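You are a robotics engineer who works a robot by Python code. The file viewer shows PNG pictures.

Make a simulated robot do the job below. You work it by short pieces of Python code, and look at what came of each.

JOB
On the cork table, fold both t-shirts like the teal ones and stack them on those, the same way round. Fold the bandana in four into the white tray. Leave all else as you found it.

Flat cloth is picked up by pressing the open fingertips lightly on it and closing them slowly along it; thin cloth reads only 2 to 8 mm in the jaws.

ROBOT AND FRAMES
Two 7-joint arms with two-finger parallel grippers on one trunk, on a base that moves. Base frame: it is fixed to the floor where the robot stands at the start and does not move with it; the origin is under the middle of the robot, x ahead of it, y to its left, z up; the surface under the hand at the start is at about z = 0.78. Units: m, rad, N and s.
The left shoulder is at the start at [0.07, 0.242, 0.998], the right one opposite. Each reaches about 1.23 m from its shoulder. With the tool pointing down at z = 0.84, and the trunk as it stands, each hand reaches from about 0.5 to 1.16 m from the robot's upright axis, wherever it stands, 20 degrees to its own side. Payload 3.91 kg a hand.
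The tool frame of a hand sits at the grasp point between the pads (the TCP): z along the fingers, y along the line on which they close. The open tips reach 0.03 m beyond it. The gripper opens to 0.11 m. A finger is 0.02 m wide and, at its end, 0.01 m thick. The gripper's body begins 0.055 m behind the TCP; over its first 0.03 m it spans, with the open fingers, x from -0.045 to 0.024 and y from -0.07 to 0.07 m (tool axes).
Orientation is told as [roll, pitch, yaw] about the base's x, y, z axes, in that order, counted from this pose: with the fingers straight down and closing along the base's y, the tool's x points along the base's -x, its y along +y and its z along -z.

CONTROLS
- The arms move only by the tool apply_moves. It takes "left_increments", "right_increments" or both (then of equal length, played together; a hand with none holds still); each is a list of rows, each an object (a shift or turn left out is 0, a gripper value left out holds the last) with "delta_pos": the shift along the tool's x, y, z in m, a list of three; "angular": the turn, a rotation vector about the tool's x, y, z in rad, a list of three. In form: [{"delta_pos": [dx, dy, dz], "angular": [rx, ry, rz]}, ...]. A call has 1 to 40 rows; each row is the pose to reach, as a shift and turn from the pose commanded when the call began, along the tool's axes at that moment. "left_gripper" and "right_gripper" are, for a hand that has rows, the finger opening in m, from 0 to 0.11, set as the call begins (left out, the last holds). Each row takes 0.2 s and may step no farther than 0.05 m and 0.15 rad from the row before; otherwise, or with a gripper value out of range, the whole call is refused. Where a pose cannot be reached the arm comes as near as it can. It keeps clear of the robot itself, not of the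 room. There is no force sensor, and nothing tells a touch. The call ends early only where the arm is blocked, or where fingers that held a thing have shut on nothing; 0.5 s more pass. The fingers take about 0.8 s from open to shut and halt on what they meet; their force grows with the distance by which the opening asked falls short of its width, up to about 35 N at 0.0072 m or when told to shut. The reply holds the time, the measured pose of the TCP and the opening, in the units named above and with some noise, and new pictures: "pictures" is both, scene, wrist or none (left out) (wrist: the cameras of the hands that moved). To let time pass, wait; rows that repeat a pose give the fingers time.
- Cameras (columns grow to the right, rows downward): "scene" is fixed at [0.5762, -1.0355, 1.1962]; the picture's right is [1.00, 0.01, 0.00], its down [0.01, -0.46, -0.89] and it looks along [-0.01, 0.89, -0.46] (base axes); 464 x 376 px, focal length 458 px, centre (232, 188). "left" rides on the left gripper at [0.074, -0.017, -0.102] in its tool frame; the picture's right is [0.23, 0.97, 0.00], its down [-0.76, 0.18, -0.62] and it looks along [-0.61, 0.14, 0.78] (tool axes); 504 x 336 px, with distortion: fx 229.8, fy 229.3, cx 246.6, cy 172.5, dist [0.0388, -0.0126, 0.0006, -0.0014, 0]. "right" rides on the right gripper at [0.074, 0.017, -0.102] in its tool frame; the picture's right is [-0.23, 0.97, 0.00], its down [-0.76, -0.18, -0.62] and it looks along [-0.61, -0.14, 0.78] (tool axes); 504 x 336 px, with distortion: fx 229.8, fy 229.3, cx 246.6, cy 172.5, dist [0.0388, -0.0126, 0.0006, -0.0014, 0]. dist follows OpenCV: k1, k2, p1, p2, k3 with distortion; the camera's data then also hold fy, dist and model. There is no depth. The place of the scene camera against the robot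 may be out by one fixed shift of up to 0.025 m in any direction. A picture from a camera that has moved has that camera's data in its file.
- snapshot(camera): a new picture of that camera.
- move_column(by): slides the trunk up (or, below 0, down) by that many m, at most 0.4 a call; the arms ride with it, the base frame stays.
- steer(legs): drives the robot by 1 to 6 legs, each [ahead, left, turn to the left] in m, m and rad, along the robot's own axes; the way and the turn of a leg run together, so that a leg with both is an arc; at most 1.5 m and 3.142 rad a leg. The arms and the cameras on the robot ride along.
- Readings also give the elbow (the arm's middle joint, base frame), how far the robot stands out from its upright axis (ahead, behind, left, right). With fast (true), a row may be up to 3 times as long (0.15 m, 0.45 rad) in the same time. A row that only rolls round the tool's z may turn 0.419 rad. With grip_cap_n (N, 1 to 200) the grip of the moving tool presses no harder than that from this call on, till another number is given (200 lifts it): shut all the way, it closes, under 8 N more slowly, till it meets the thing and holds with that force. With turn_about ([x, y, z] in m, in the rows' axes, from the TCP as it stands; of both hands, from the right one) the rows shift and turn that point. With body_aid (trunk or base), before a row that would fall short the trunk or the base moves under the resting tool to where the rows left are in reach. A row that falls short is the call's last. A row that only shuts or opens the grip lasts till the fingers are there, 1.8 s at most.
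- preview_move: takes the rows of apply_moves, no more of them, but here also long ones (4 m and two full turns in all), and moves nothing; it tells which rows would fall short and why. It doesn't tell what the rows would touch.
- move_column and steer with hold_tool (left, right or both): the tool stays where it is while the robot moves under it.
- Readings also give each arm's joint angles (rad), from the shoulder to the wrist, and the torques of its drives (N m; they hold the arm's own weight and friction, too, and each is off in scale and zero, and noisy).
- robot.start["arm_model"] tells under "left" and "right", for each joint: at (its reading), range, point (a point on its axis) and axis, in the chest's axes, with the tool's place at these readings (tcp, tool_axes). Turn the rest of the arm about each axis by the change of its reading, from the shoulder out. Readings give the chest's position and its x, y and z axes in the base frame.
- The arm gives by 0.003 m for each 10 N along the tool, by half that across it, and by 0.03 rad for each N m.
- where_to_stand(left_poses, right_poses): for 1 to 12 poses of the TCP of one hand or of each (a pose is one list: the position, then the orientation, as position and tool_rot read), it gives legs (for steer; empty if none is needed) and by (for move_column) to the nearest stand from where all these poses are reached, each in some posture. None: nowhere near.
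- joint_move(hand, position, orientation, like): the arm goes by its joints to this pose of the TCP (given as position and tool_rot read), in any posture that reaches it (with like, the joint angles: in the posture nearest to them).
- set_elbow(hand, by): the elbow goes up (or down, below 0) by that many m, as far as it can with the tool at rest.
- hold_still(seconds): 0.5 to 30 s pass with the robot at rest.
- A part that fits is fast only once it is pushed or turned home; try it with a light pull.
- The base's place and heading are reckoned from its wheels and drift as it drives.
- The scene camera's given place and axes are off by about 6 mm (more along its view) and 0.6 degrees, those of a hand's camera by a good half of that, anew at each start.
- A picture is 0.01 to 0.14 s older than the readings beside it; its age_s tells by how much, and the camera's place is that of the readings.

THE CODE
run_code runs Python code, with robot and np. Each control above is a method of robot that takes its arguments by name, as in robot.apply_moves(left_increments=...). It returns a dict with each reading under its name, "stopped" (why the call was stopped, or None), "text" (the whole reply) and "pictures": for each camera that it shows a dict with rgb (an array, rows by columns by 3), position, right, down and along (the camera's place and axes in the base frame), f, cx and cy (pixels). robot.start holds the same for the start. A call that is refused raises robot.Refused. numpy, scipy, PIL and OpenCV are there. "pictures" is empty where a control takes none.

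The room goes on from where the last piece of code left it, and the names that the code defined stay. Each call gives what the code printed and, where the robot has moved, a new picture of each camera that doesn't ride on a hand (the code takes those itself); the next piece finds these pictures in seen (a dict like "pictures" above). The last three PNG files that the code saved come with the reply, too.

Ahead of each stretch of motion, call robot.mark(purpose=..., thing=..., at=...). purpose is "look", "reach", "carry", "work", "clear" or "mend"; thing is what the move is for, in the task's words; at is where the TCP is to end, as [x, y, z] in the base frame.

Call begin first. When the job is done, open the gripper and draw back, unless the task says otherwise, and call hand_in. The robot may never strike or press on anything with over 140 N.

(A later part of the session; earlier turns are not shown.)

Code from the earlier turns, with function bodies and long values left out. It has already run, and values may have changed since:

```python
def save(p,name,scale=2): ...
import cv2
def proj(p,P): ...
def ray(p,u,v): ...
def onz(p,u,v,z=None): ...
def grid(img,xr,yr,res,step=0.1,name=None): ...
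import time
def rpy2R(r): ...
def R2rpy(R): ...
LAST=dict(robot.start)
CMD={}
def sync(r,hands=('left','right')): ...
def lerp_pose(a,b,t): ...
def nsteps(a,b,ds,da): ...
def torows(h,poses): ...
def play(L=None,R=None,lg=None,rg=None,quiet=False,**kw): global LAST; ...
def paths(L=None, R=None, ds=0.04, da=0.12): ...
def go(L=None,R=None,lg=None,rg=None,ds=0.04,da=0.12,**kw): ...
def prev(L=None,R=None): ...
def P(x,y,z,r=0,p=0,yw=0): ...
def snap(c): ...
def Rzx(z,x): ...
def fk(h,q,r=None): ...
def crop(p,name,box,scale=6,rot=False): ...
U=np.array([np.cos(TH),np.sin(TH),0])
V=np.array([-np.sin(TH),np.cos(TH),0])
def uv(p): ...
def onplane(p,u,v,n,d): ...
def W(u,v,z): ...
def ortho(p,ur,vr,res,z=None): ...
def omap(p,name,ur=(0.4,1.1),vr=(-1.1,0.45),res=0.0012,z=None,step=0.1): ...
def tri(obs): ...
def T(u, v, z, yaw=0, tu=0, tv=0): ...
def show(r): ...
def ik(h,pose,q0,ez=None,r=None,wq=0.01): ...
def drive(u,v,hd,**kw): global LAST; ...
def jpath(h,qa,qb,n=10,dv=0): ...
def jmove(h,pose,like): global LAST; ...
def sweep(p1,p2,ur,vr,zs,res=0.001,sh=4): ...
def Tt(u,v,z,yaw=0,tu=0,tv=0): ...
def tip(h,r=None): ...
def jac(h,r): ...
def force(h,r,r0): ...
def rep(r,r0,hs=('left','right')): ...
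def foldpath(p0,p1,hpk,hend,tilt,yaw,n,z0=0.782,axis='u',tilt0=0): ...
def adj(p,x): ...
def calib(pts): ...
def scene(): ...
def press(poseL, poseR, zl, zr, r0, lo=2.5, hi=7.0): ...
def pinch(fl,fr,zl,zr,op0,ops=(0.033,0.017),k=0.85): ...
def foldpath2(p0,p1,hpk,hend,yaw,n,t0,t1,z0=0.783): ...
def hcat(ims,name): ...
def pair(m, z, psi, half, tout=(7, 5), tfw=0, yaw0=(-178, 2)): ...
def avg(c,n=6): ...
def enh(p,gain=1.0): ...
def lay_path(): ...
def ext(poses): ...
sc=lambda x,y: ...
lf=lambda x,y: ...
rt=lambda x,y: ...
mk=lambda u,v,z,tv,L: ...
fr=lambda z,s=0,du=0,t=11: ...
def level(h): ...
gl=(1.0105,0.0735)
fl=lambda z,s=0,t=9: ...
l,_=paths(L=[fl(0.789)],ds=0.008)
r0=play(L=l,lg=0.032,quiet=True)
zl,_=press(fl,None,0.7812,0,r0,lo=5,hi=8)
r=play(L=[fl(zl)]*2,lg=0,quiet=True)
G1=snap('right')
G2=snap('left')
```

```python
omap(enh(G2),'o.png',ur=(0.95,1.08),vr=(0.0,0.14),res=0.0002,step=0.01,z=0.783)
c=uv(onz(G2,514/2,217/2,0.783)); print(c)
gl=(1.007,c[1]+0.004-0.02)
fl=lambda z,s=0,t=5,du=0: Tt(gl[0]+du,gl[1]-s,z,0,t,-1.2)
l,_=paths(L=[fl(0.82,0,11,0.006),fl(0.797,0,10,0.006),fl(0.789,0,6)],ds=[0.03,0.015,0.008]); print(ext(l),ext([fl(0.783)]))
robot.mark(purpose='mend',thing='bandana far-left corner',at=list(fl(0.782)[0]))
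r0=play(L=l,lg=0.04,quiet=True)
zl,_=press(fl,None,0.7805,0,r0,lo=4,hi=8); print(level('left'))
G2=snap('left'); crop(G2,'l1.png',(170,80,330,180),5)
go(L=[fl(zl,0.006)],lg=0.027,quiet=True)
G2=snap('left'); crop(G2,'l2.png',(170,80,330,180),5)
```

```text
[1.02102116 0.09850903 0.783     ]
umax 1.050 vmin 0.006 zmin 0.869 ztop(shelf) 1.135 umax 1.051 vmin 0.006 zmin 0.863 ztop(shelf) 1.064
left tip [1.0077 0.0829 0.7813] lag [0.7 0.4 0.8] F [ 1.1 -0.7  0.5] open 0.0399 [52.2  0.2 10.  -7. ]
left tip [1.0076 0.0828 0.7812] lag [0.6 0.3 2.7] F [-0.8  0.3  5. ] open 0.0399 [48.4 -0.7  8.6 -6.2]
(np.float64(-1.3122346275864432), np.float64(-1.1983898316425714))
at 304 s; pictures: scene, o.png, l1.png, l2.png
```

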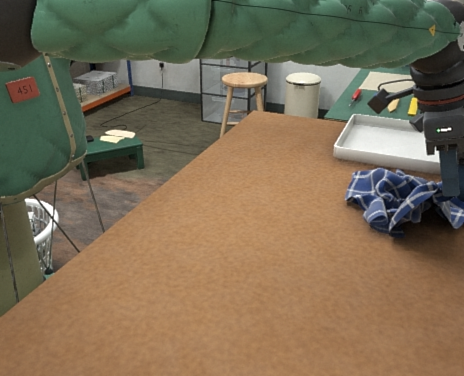

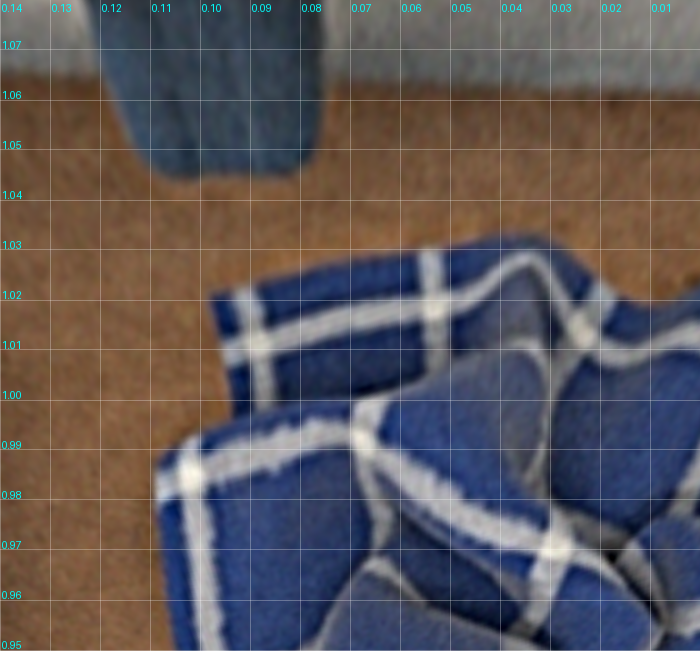

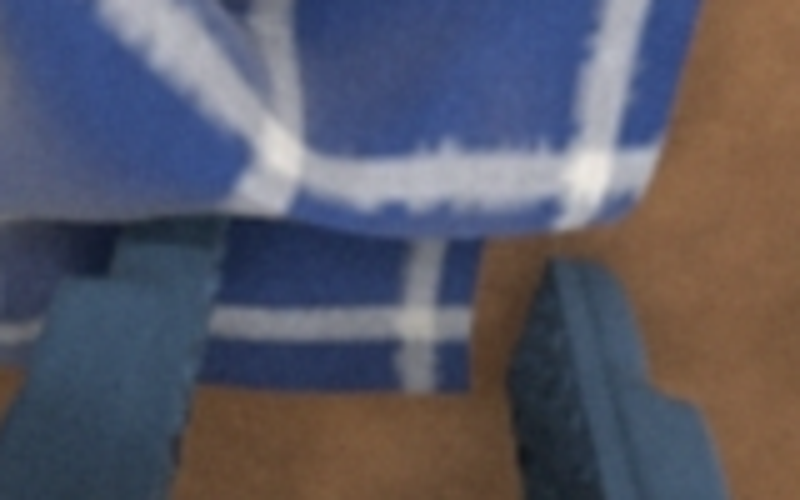

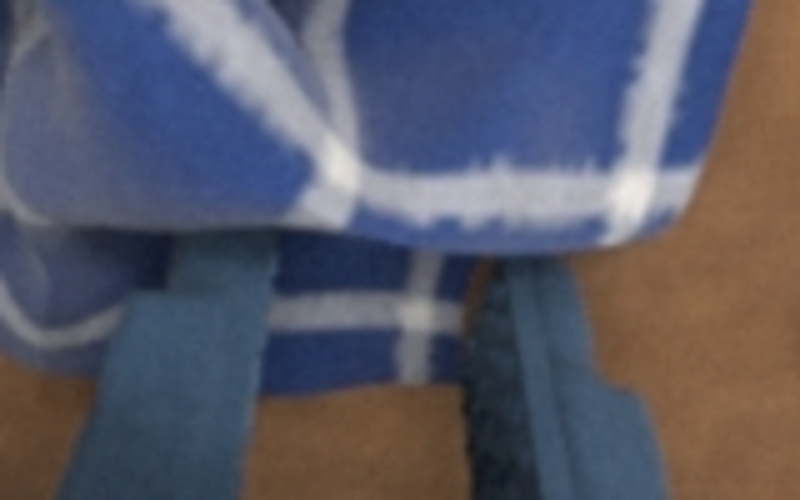

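```python
fl2=lambda z,s=0: Tt(gl[0],gl[1]-s,z,0,4,-0.6)
r=go(L=[fl2(zl-0.0012,0.006)],quiet=True); rep(r,r0,['left']); print(level('left'))
G2=snap('left'); crop(G2,'l1.png',(170,80,330,180),5)
r=go(L=[fl2(zl-0.0012,0.010)],lg=0.017,quiet=True); rep(r,r0,['left'])
G2=snap('left'); crop(G2,'l2.png',(170,80,330,180),5)
```

```text
left tip [1.0075 0.077  0.7813] lag [0.5 0.5 4. ] F [-1.  -0.7  6.5] open 0.0269 [47.   0.2  7.7 -6.2]
(np.float64(-0.8000365268492977), np.float64(-0.599501770064899))
left tip [1.0077 0.0739 0.7814] lag [0.7 1.4 4.1] F [-3.2  1.8  6.8] open 0.0168 [47.2 -1.8  8.4 -6.2]
at 305 s; pictures: scene, l1.png, l2.png
```

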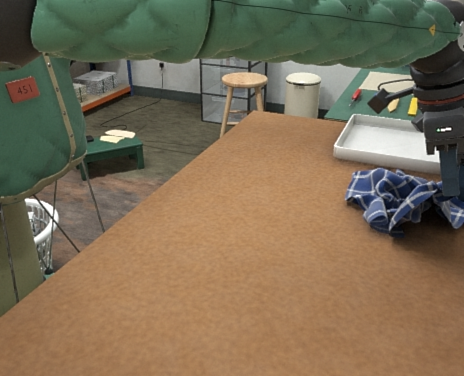

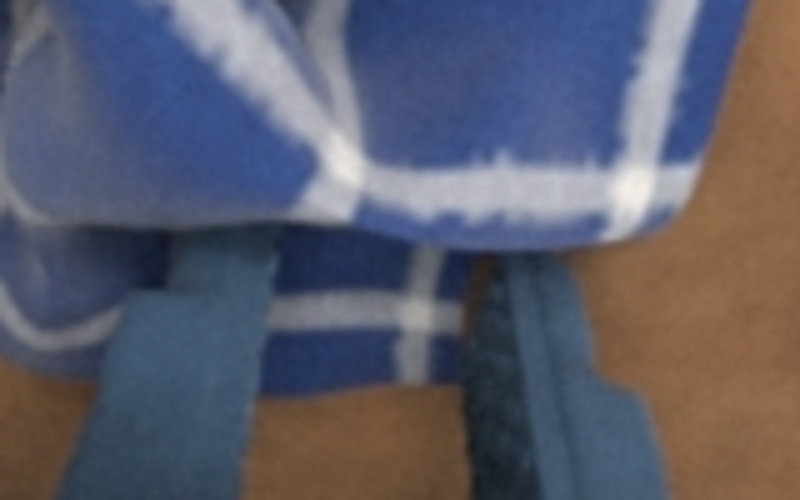

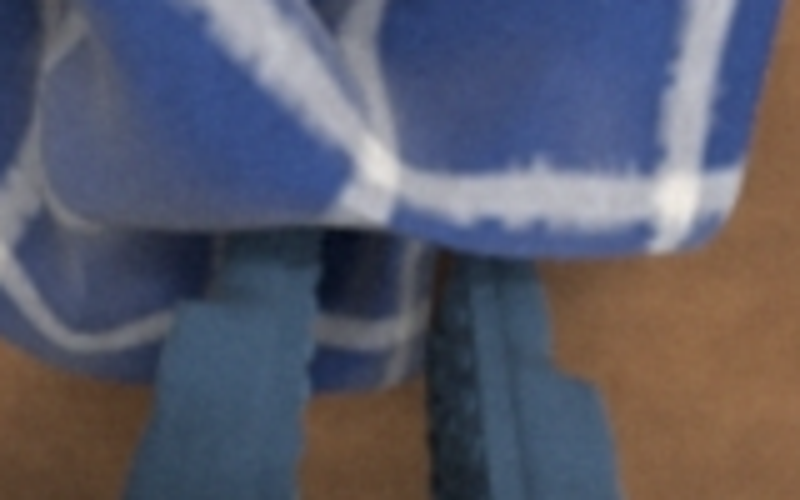

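```python
r=play(L=[fl2(zl-0.0012,0.014)]*2,lg=0,quiet=True); print(r['left_opening'])
G2=snap('left'); crop(G2,'l1.png',(170,80,330,180),5)
robot.mark(purpose='work',thing='bandana: lift and open out',at=list(W(0.42,0.0,1.15)))
if r['left_opening']>0.001:
    go(L=[Tt(1.0,0.07,0.81,0,10,-1),Tt(0.97,0.08,0.88,0,16,-2)],ds=[0.012,0.022])
G1=snap('right'); G2=snap('left'); save(G1,'r.png'); save(G2,'l.png')
```

```text
0.0021
t 308.3 stopped None
  left uvz [0.961  0.0812 0.9091] cmd [0.9617 0.081  0.9088] open 0.0021 elbow [0.52 0.39 1.21] q [ 2.05  0.37 -2.15  1.37  1.91 -1.08  0.82]
  right uvz [ 0.9625 -0.1159  0.9083] cmd [ 0.9617 -0.116   0.9088] open 0.0018 elbow [ 0.56 -0.48  1.16] q [ 1.95  0.49 -1.97  1.42  1.72 -1.22  0.94]
at 308 s; pictures: scene, l1.png, r.png, l.png
```

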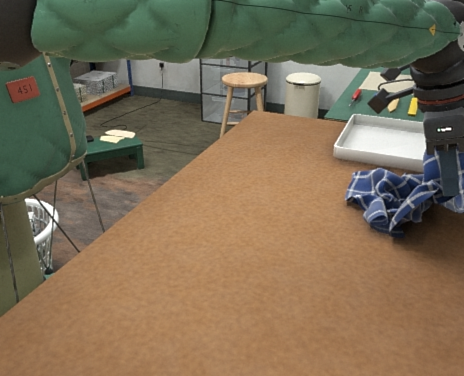

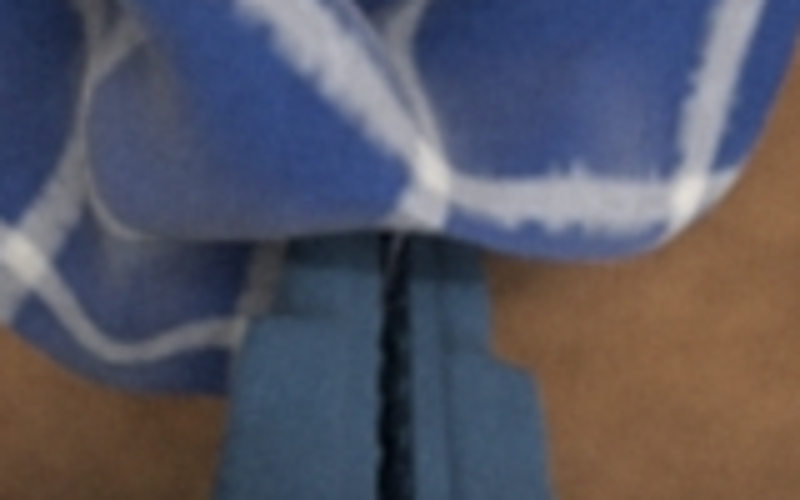

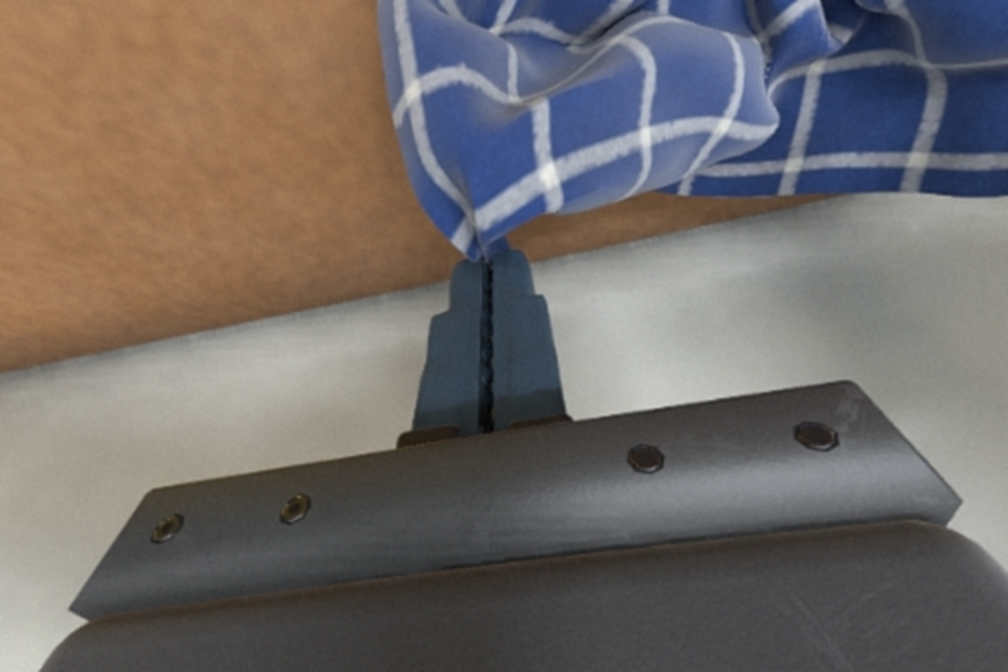

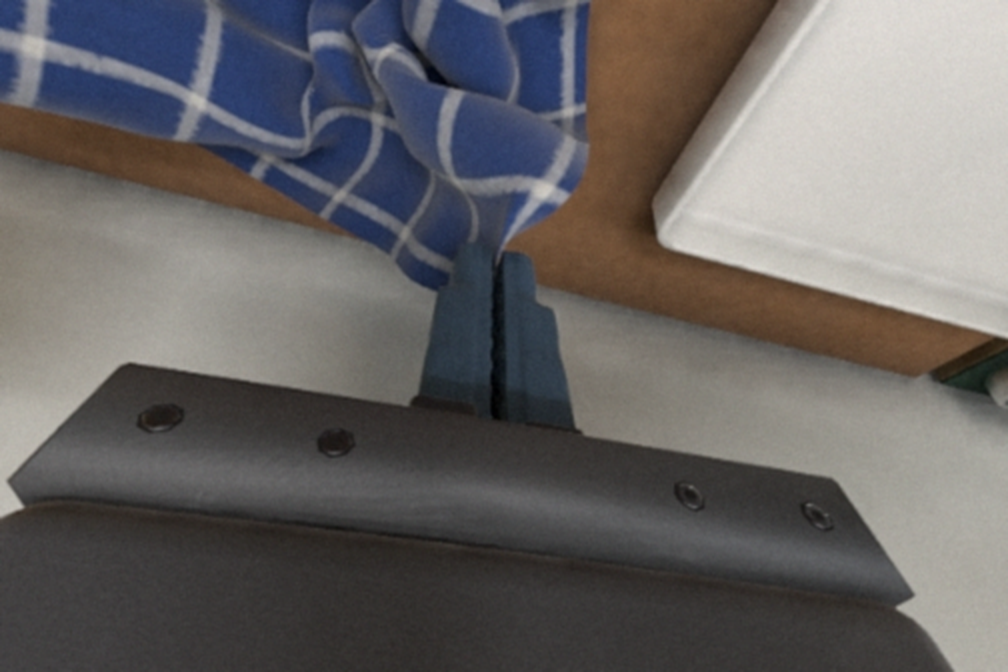

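```python
Lw=[Tt(0.88,0.06,1.02,0,16,-4),Tt(0.68,0.03,1.15,0,16,-6),Tt(0.55,0.02,1.20,0,14,-8)]
Rw=[Tt(0.88,-0.19,1.02,0,16,4),Tt(0.68,-0.26,1.15,0,16,6),Tt(0.55,-0.28,1.20,0,14,8)]
l,r_=paths(Lw,Rw,ds=0.035); print(ext(l),ext(r_)); prev(l,r_)
play(l,r_)
SC=avg('scene',3); G1=snap('right'); G2=snap('left'); save(G1,'r.png'); save(G2,'l.png'); save(SC,'s.png')
```

```text
umax 0.982 vmin -0.046 zmin 0.974 ztop(shelf) 1.406 umax 0.982 vmin -0.377 zmin 0.974 ztop(shelf) 1.406
every row is in reach
t 312.4 stopped None
  left uvz [0.5406 0.0207 1.2297] cmd [0.5428 0.0241 1.2288] open 0.0021 elbow [0.28 0.5  1.39] q [ 2.64  0.63 -1.91  2.02  2.28 -1.33  1.21]
  right uvz [ 0.5419 -0.2838  1.2283] cmd [ 0.5428 -0.2841  1.2288] open 0.0018 elbow [ 0.28 -0.73  1.23] q [ 2.53  1.06 -1.76  2.1   2.14 -1.65  1.13]
at 313 s; pictures: scene, r.png, l.png, s.png
```

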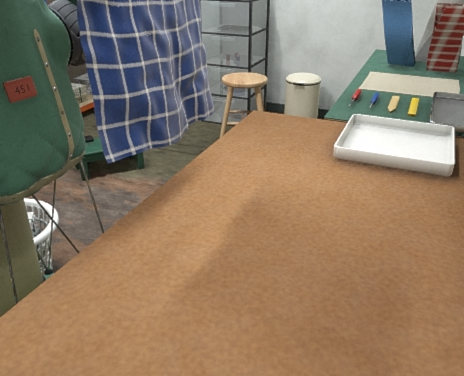

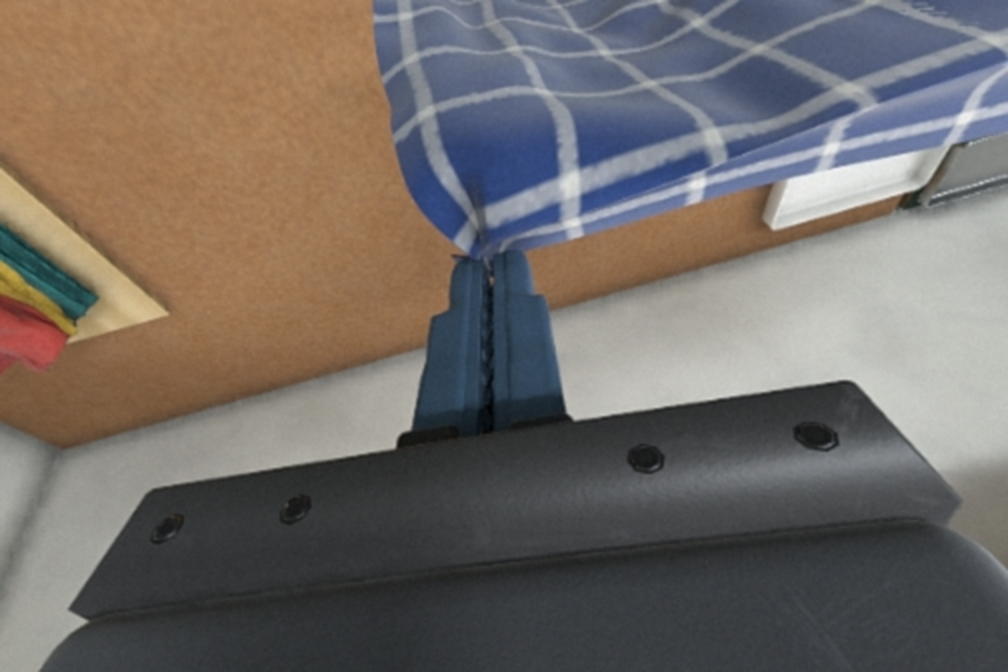

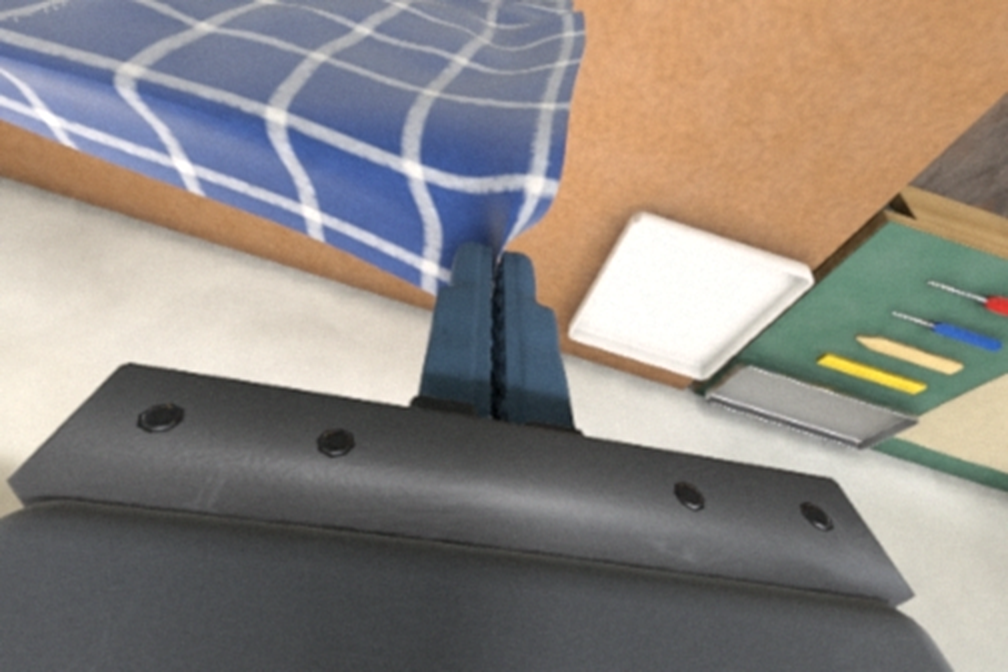

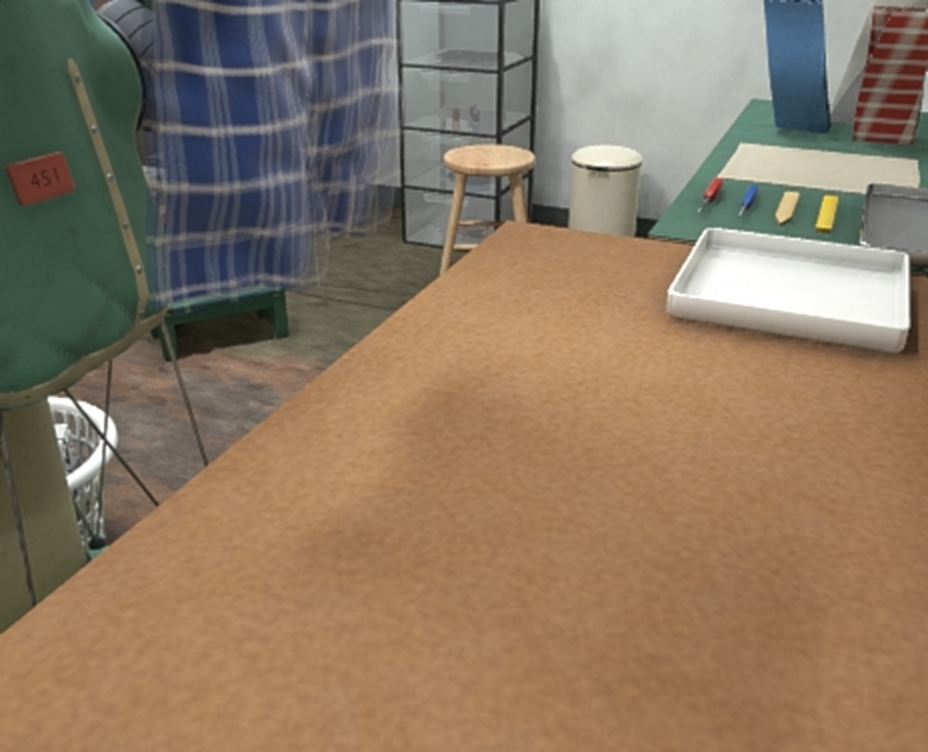

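```python
time.sleep(1.5)
SC=scene(); G1=snap('right'); G2=snap('left')
crop(enh(SC),'s.png',(60,0,240,180),5)
def vortho(p,u0,vr,zr,res):
    vs=np.arange(vr[1],vr[0],-res); zs=np.arange(zr[1],zr[0],-res)
    Z,B=np.meshgrid(zs,vs,indexing='ij')
    Pw=u0*U+B[...,None]*V+Z[...,None]*np.array([0,0,1.])
    q=np.nan_to_num(proj(p,Pw),nan=-10).astype(np.float32)
    return grid(cv2.remap(p['rgb'],q[...,0],q[...,1],cv2.INTER_CUBIC),zr,vr,res,0.05)
hcat([vortho(G2,0.545,(-0.35,0.1),(0.8,1.25),0.001),vortho(G1,0.545,(-0.35,0.1),(0.8,1.25),0.001),vortho(SC,0.545,(-0.35,0.1),(0.8,1.25),0.001)],'o.png')
```

```text
at 316 s; pictures: s.png, o.png
```

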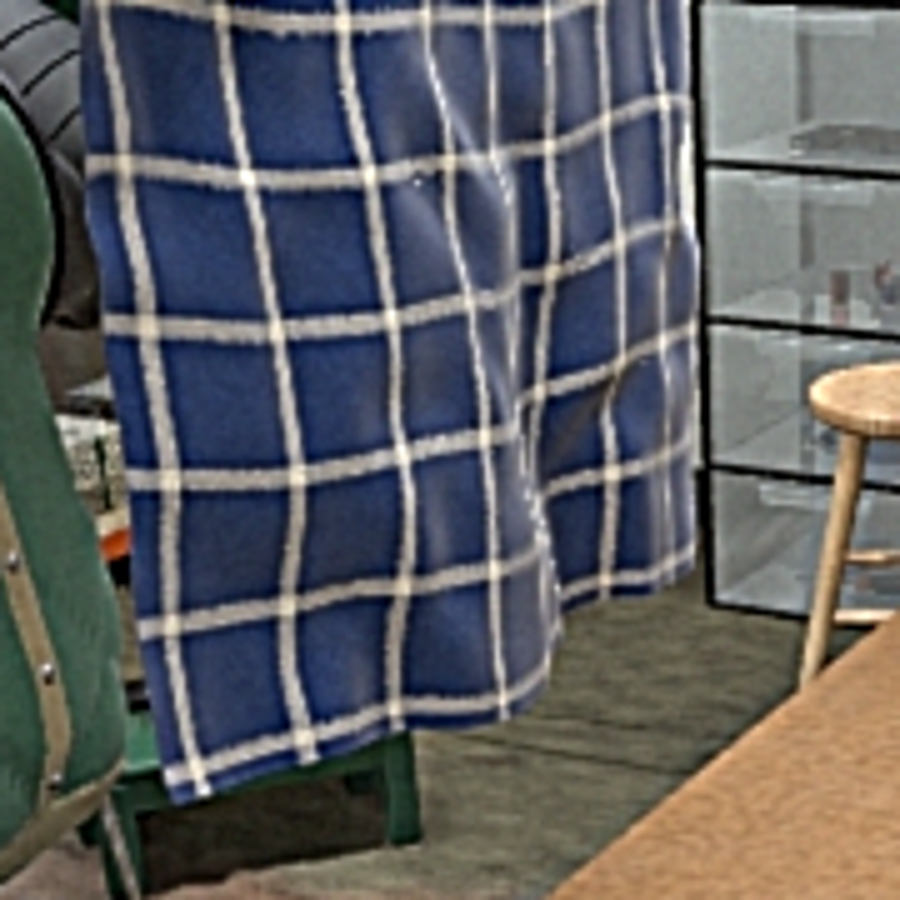

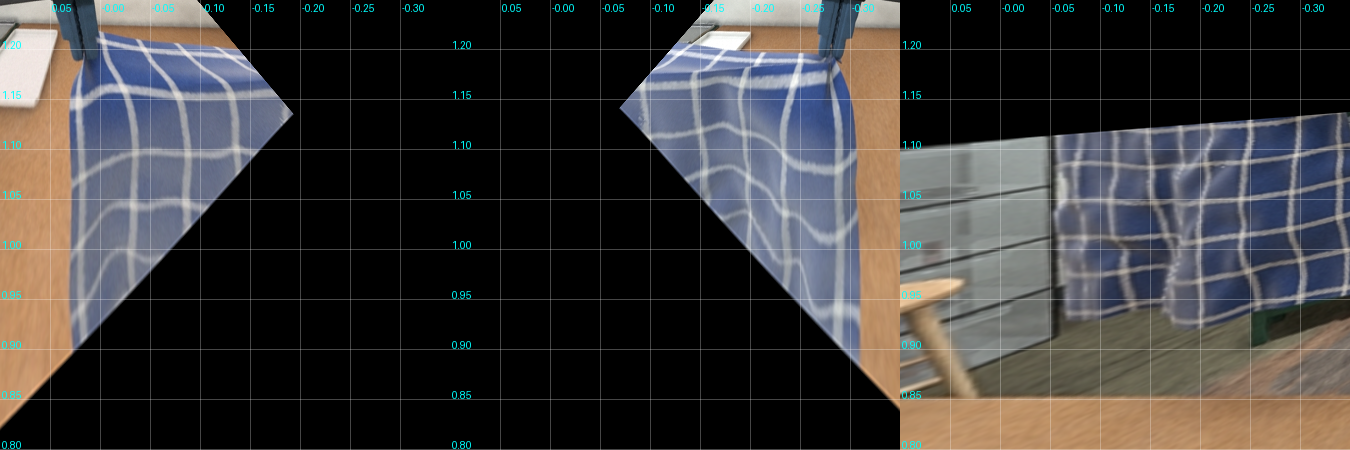

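```python
def both(u,z,tu,hw=0.1515,vc=-0.13,tv=8): return Tt(u,vc+hw,z,0,tu,-tv),Tt(u,vc-hw,z,0,tu,tv)
wp=[both(0.47,1.15,10),both(0.455,1.03,5),both(0.47,0.92,0),both(0.56,0.84,-3),both(0.70,0.812,-6),both(0.86,0.803,-8),both(0.90,0.797,-8)]
l,r_=paths([w[0] for w in wp],[w[1] for w in wp],ds=[0.03,0.03,0.03,0.025,0.025,0.025,0.015]); print(len(l),ext(l),ext(r_)); prev(l,r_)
robot.mark(purpose='work',thing='bandana: lay flat',at=list(wp[-1][0][0]))
play(l,r_)
SC=scene(); G1=snap('right'); G2=snap('left'); save(G1,'r.png'); save(G2,'l.png'); save(SC,'s.png')
```

```text
34 umax 0.993 vmin -0.046 zmin 0.862 ztop(shelf) 1.105 umax 0.993 vmin -0.379 zmin 0.862 ztop(shelf) 1.105
every row is in reach
t 323.5 stopped None
  left uvz [0.9033 0.0212 0.8277] cmd [0.9042 0.0257 0.8264] open 0.0021 elbow [0.55 0.37 1.14] q [ 1.89  0.33 -2.06  1.3   2.18 -1.29  0.74]
  right uvz [ 0.9044 -0.2832  0.8259] cmd [ 0.9042 -0.2857  0.8264] open 0.0018 elbow [ 0.51 -0.59  1.11] q [ 1.87  0.72 -2.    1.42  2.03 -1.39  0.64]
at 324 s; pictures: scene, r.png, l.png, s.png
```

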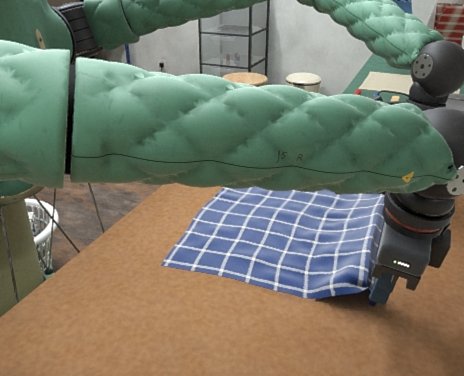

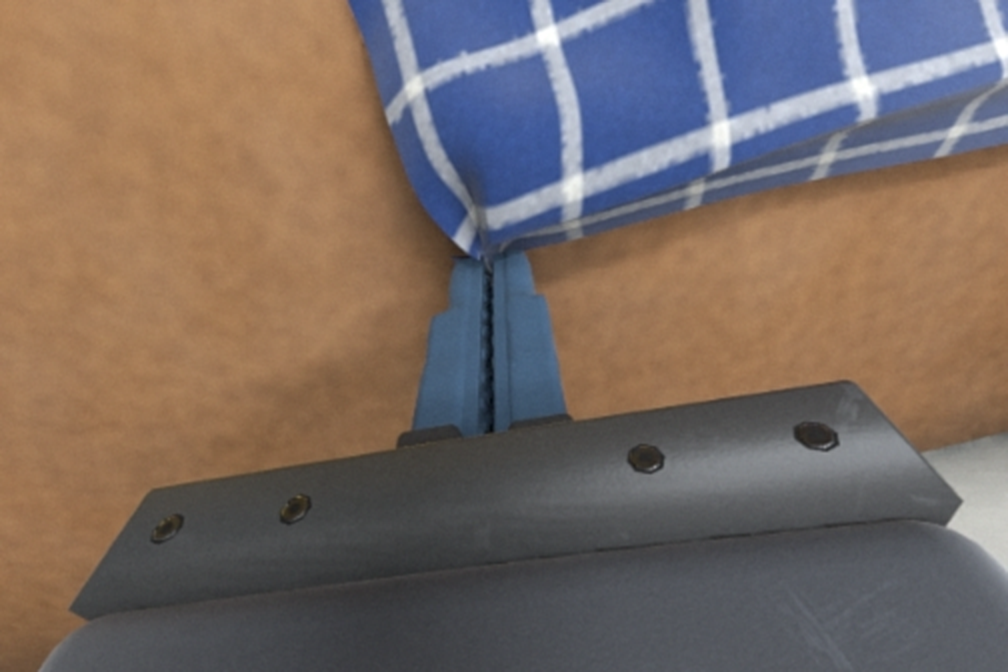

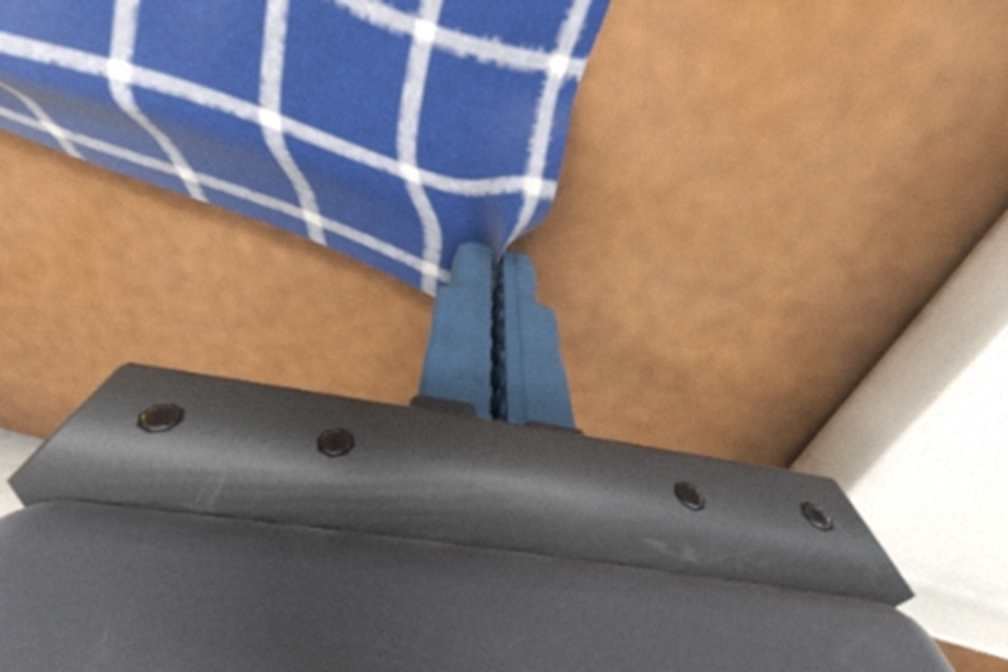

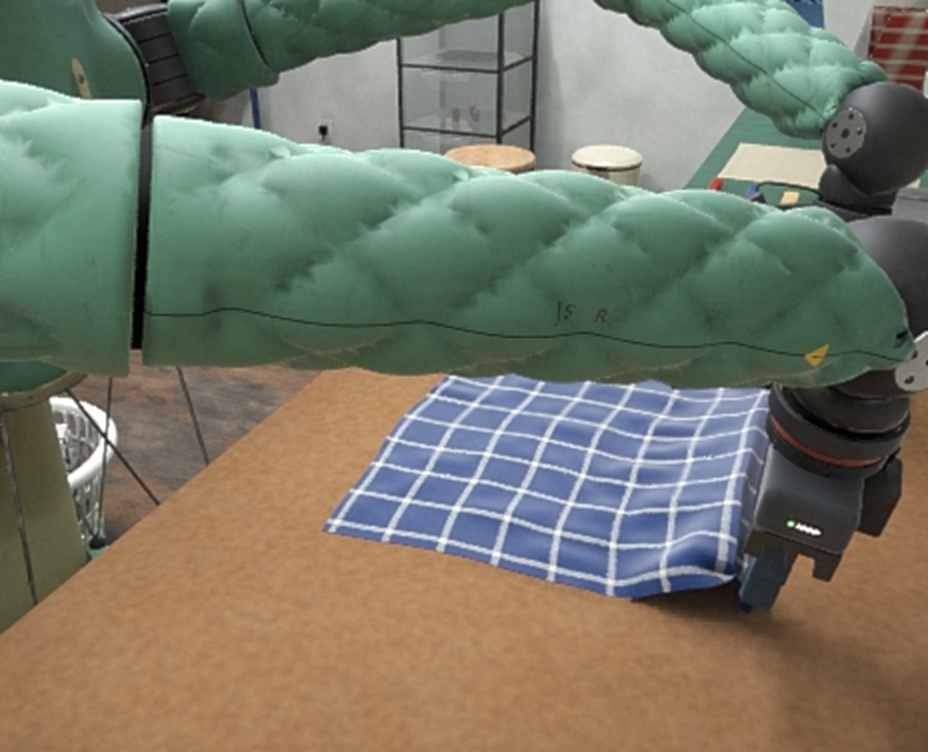

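```python
w=both(0.908,0.790,-8,hw=0.149,tv=4); play([w[0]],[w[1]],quiet=True)
robot.mark(purpose='clear',thing='bandana',at=list(W(0.92,0.03,0.87)))
wp=[both(0.908,0.790,-8,0.149,tv=4),both(0.91,0.791,-8,0.15,tv=4),both(0.922,0.80,-7,0.155,tv=4),both(0.925,0.825,-4,0.158,tv=3),both(0.90,0.86,0,0.158,tv=0)]
play([w[0] for w in wp],[w[1] for w in wp],lg=0.03,rg=0.03,quiet=True)
Lw=[Tt(0.76,0.05,0.93,-50)]; Rw=[Tt(0.76,-0.31,0.93,50)]
l,r_=paths(Lw,Rw,ds=0.04,da=0.14); prev(l,r_)
robot.mark(purpose='reach',thing='bandana near corners',at=list(W(0.59,0.03,0.88)))
play(l,r_,lg=0.04,rg=0.04,quiet=True)
I1=snap('right'); I2=snap('left')
l,r_=paths([Tt(0.60,0.04,0.88,-90)],[Tt(0.60,-0.30,0.88,90)],ds=0.04,da=0.14); play(l,r_)
SC=scene(); G1=snap('right'); G2=snap('left')
a=omap(I1,None,ur=(0.52,0.98),vr=(-0.36,0.1),res=0.0007,step=0.02,z=0.783)
b=omap(I2,None,ur=(0.52,0.98),vr=(-0.36,0.1),res=0.0007,step=0.02,z=0.783)
hcat([b,a],'o1.png')
a=omap(G1,None,ur=(0.52,0.98),vr=(-0.36,0.1),res=0.0007,step=0.02,z=0.783)
b=omap(G2,None,ur=(0.52,0.98),vr=(-0.36,0.1),res=0.0007,step=0.02,z=0.783)
hcat([b,a],'o2.png'); save(SC,'s.png')
```

```text
every row is in reach
t 331.9 stopped None
  left uvz [0.5991 0.0394 0.91  ] cmd [0.6  0.04 0.91] open 0.0403 elbow [0.45 0.51 1.22] q [ 2.1   0.62 -1.93  2.14  1.91 -1.32 -0.22]
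  right uvz [ 0.6005 -0.3005  0.9089] cmd [ 0.6  -0.3   0.91] open 0.0395 elbow [ 0.35 -0.74  1.12] q [ 2.1   1.1  -1.94  2.24  1.81 -1.51 -0.43]
at 332 s; pictures: scene, o1.png, o2.png, s.png
```

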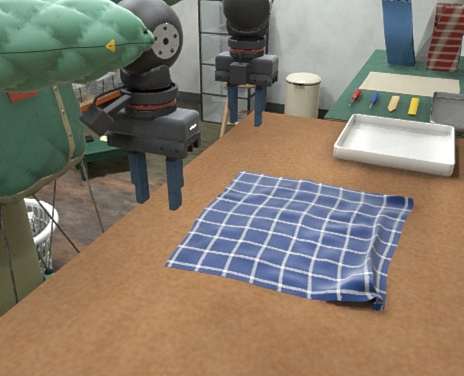

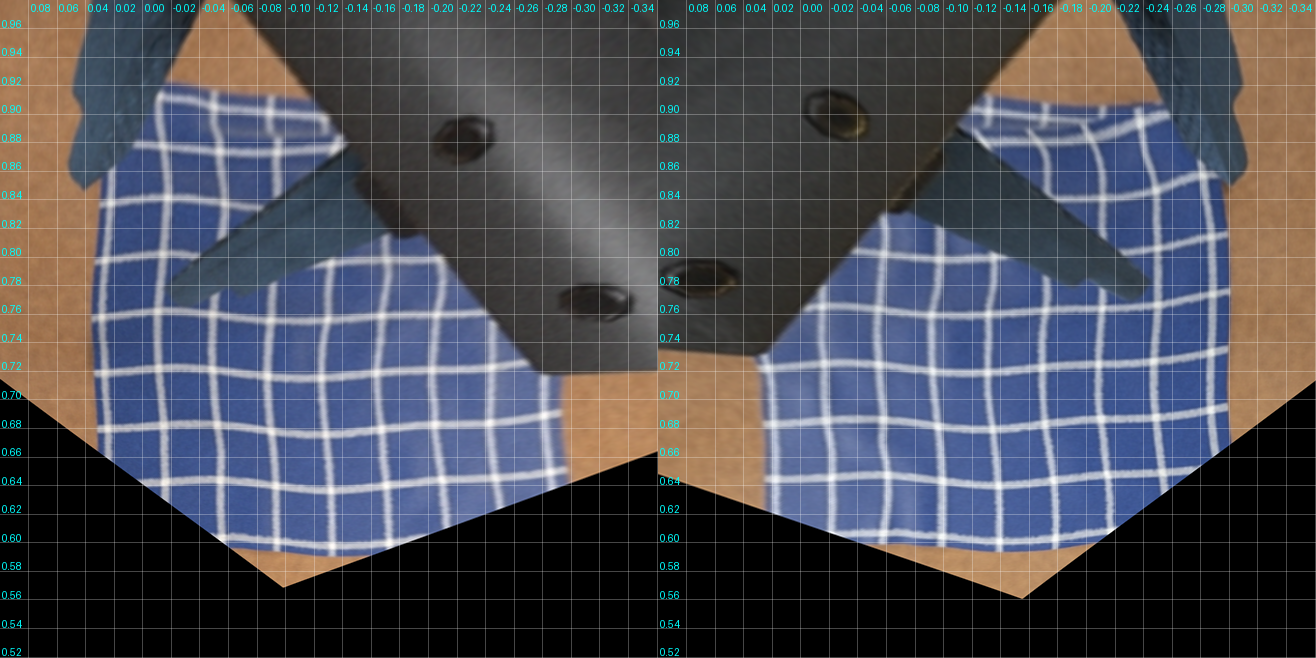

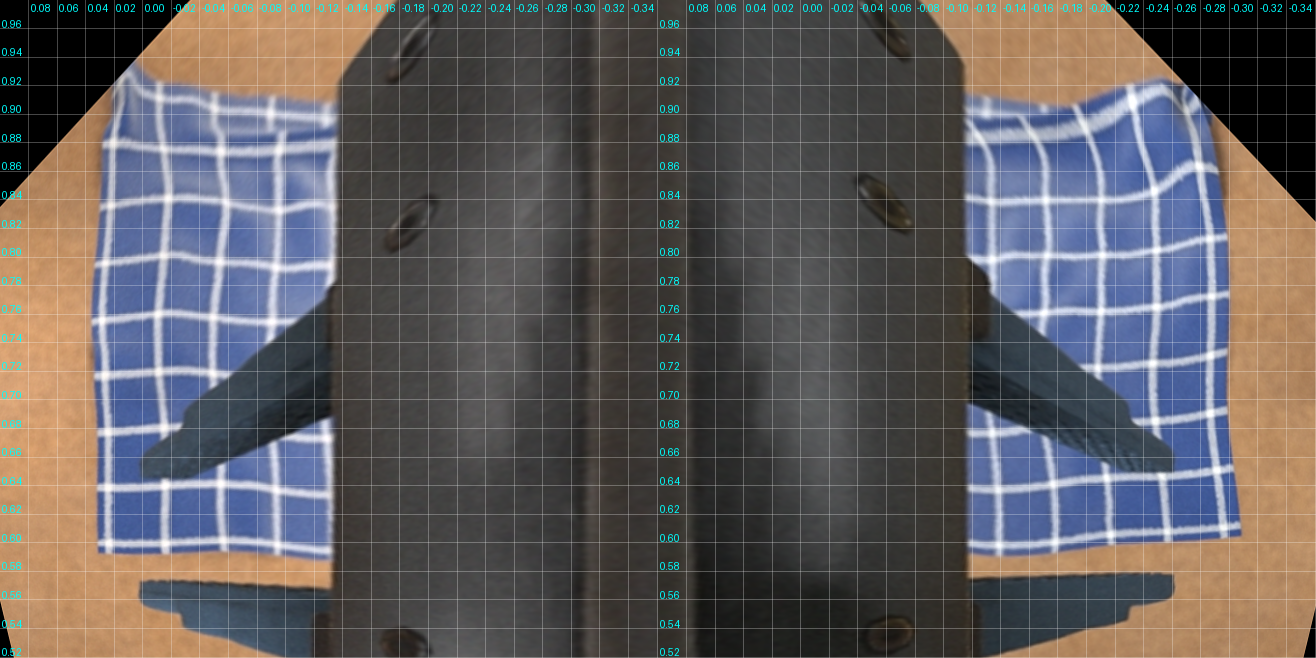

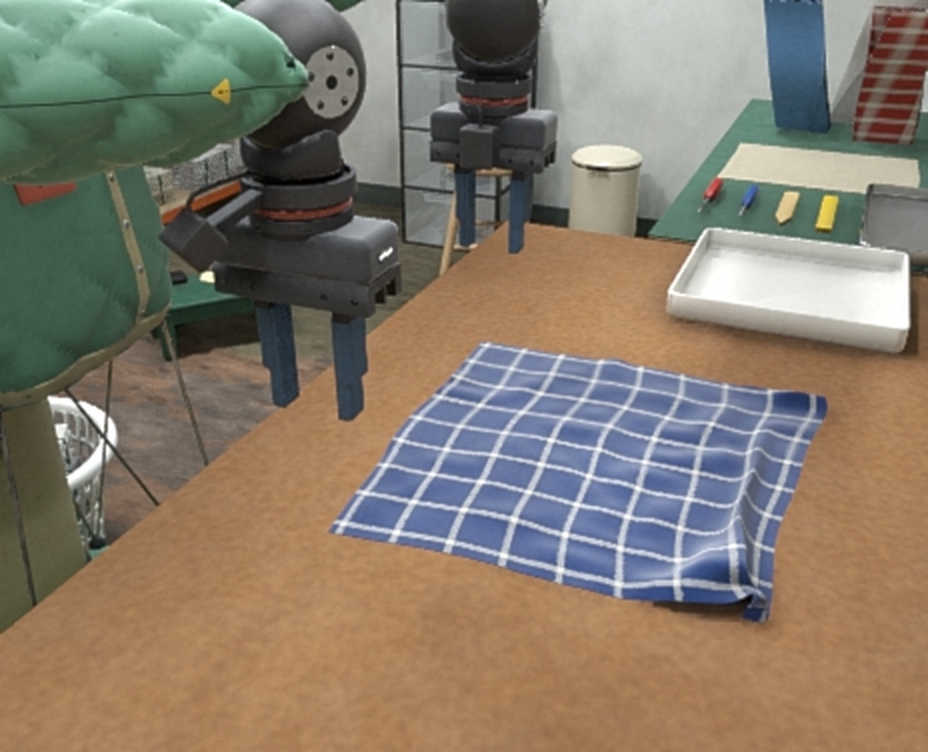

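```python
SC=avg('scene',5)
crop(SC,'s.png',(300,170,440,325),6)
crop(G1,'r.png',(0,60,200,240),5)
```

```text
at 332 s; pictures: s.png, r.png
```

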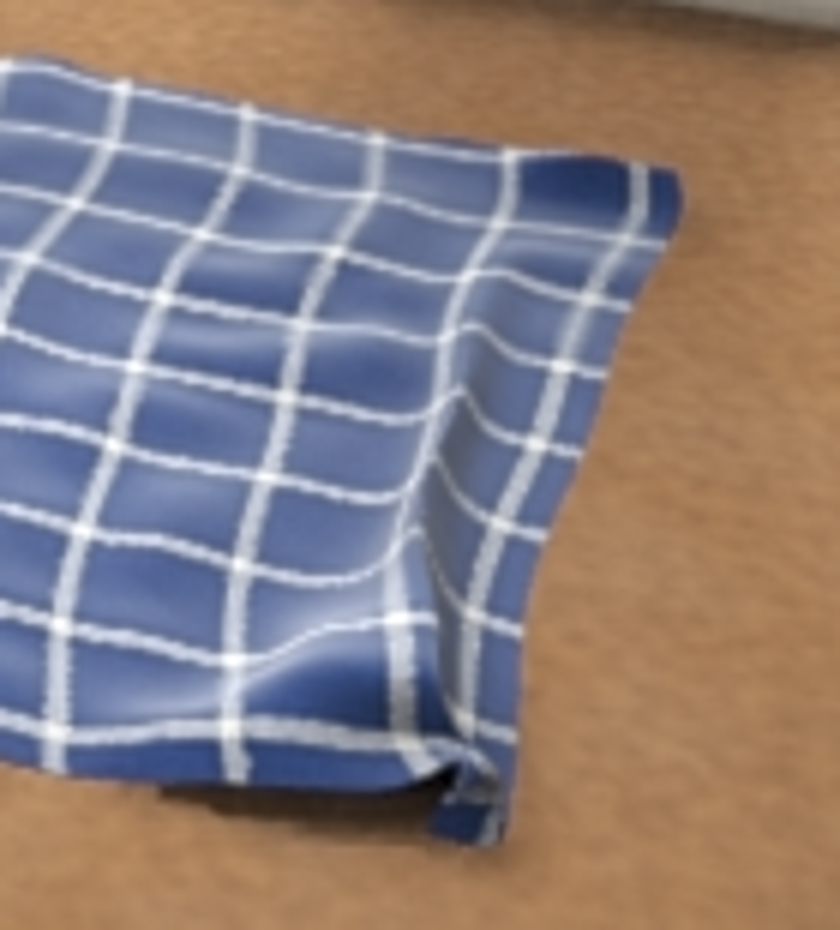

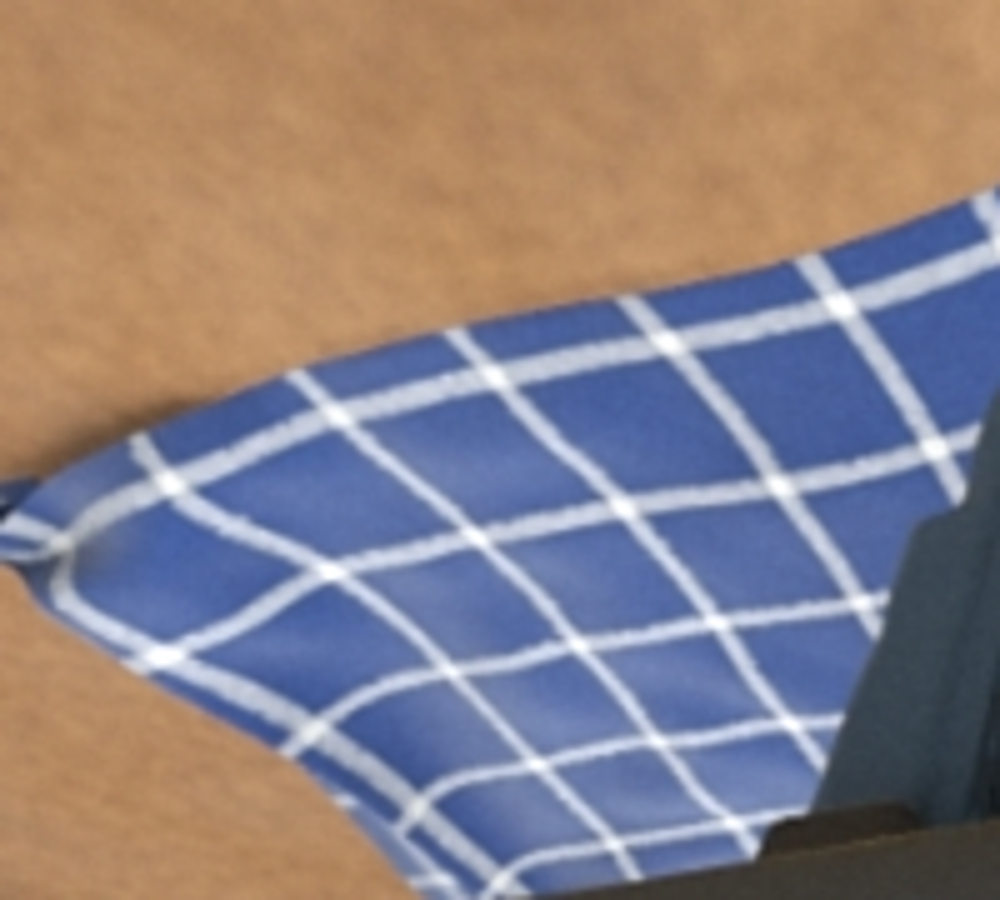

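```python
robot.mark(purpose='work',thing='bandana: smooth the far-right corner',at=list(W(0.915,-0.27,0.812)))
go(R=[Tt(0.80,-0.29,0.875,90),Tt(0.925,-0.275,0.84,90)],rg=0.0,ds=0.04)
G1=avg('right',3); save(G1,'r.png')
omap(enh(G1),'o.png',ur=(0.8,0.98),vr=(-0.34,-0.14),res=0.00025,step=0.01,z=0.782)
```

```text
t 334.5 stopped None
  left uvz [0.5989 0.0392 0.9108] cmd [0.6  0.04 0.91] open 0.0403 elbow [0.45 0.51 1.22] q [ 2.1   0.62 -1.93  2.14  1.91 -1.32 -0.22]
  right uvz [ 0.9257 -0.2756  0.8694] cmd [ 0.925 -0.275  0.87 ] open 0.0 elbow [ 0.52 -0.58  1.12] q [ 1.89  0.69 -1.94  1.42  1.83 -1.44 -0.85]
at 335 s; pictures: scene, r.png, o.png
```

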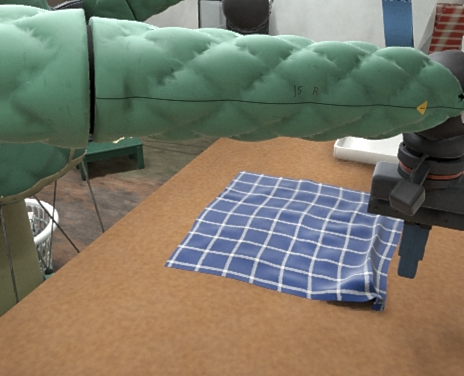

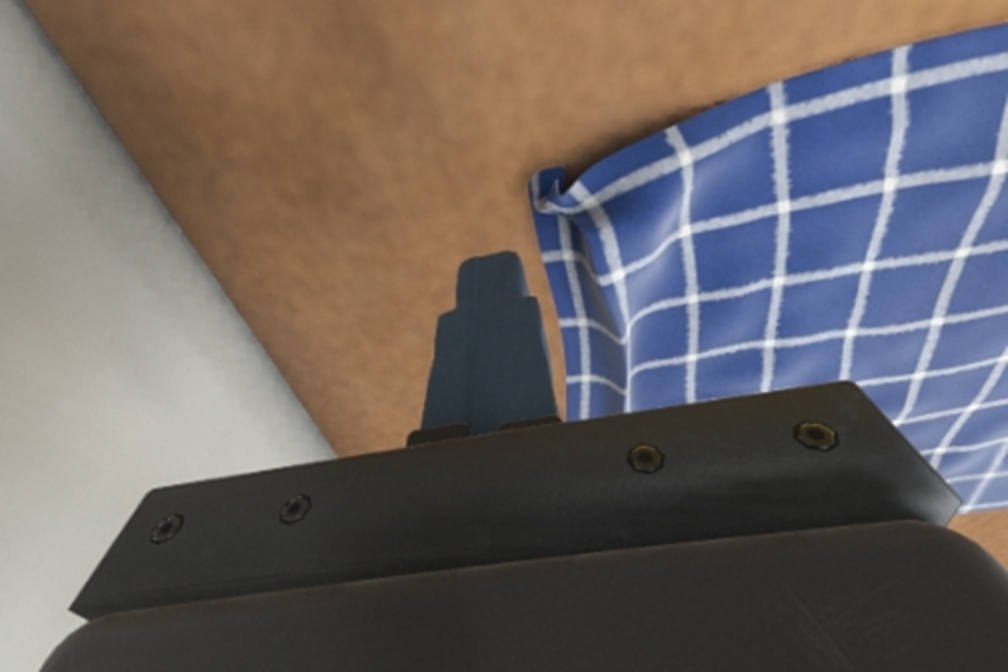

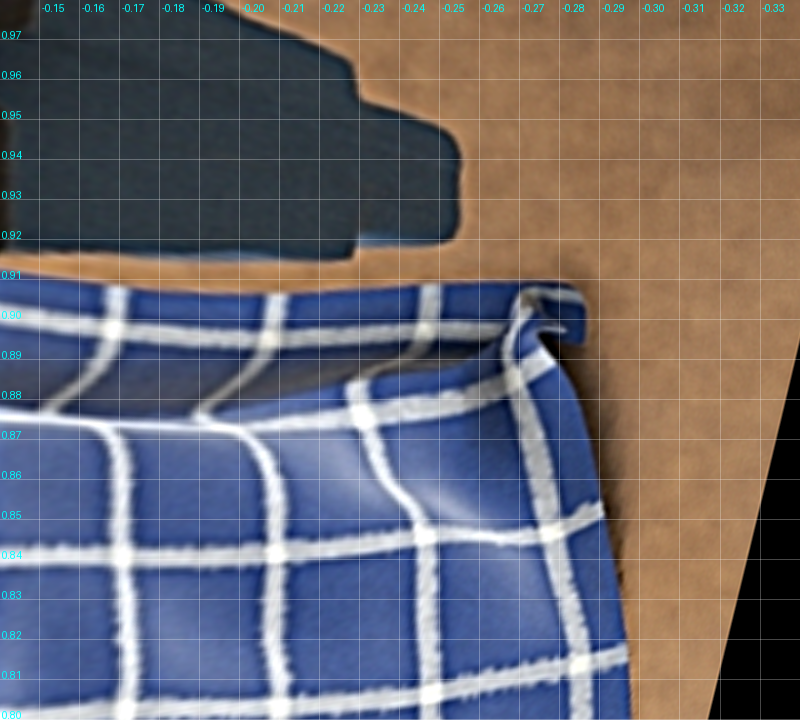

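```python
pr=avg('right',3); pl=avg('left',3); ps=scene()
save(pr,'r.png'); save(pl,'l.png'); save(ps,'s.png')
print(tip('left'),tip('right'))
```

```text
[0.59895641 0.03922569 0.88080006] [ 0.9256614  -0.27550877  0.83940019]
at 335 s; pictures: r.png, l.png, s.png
```

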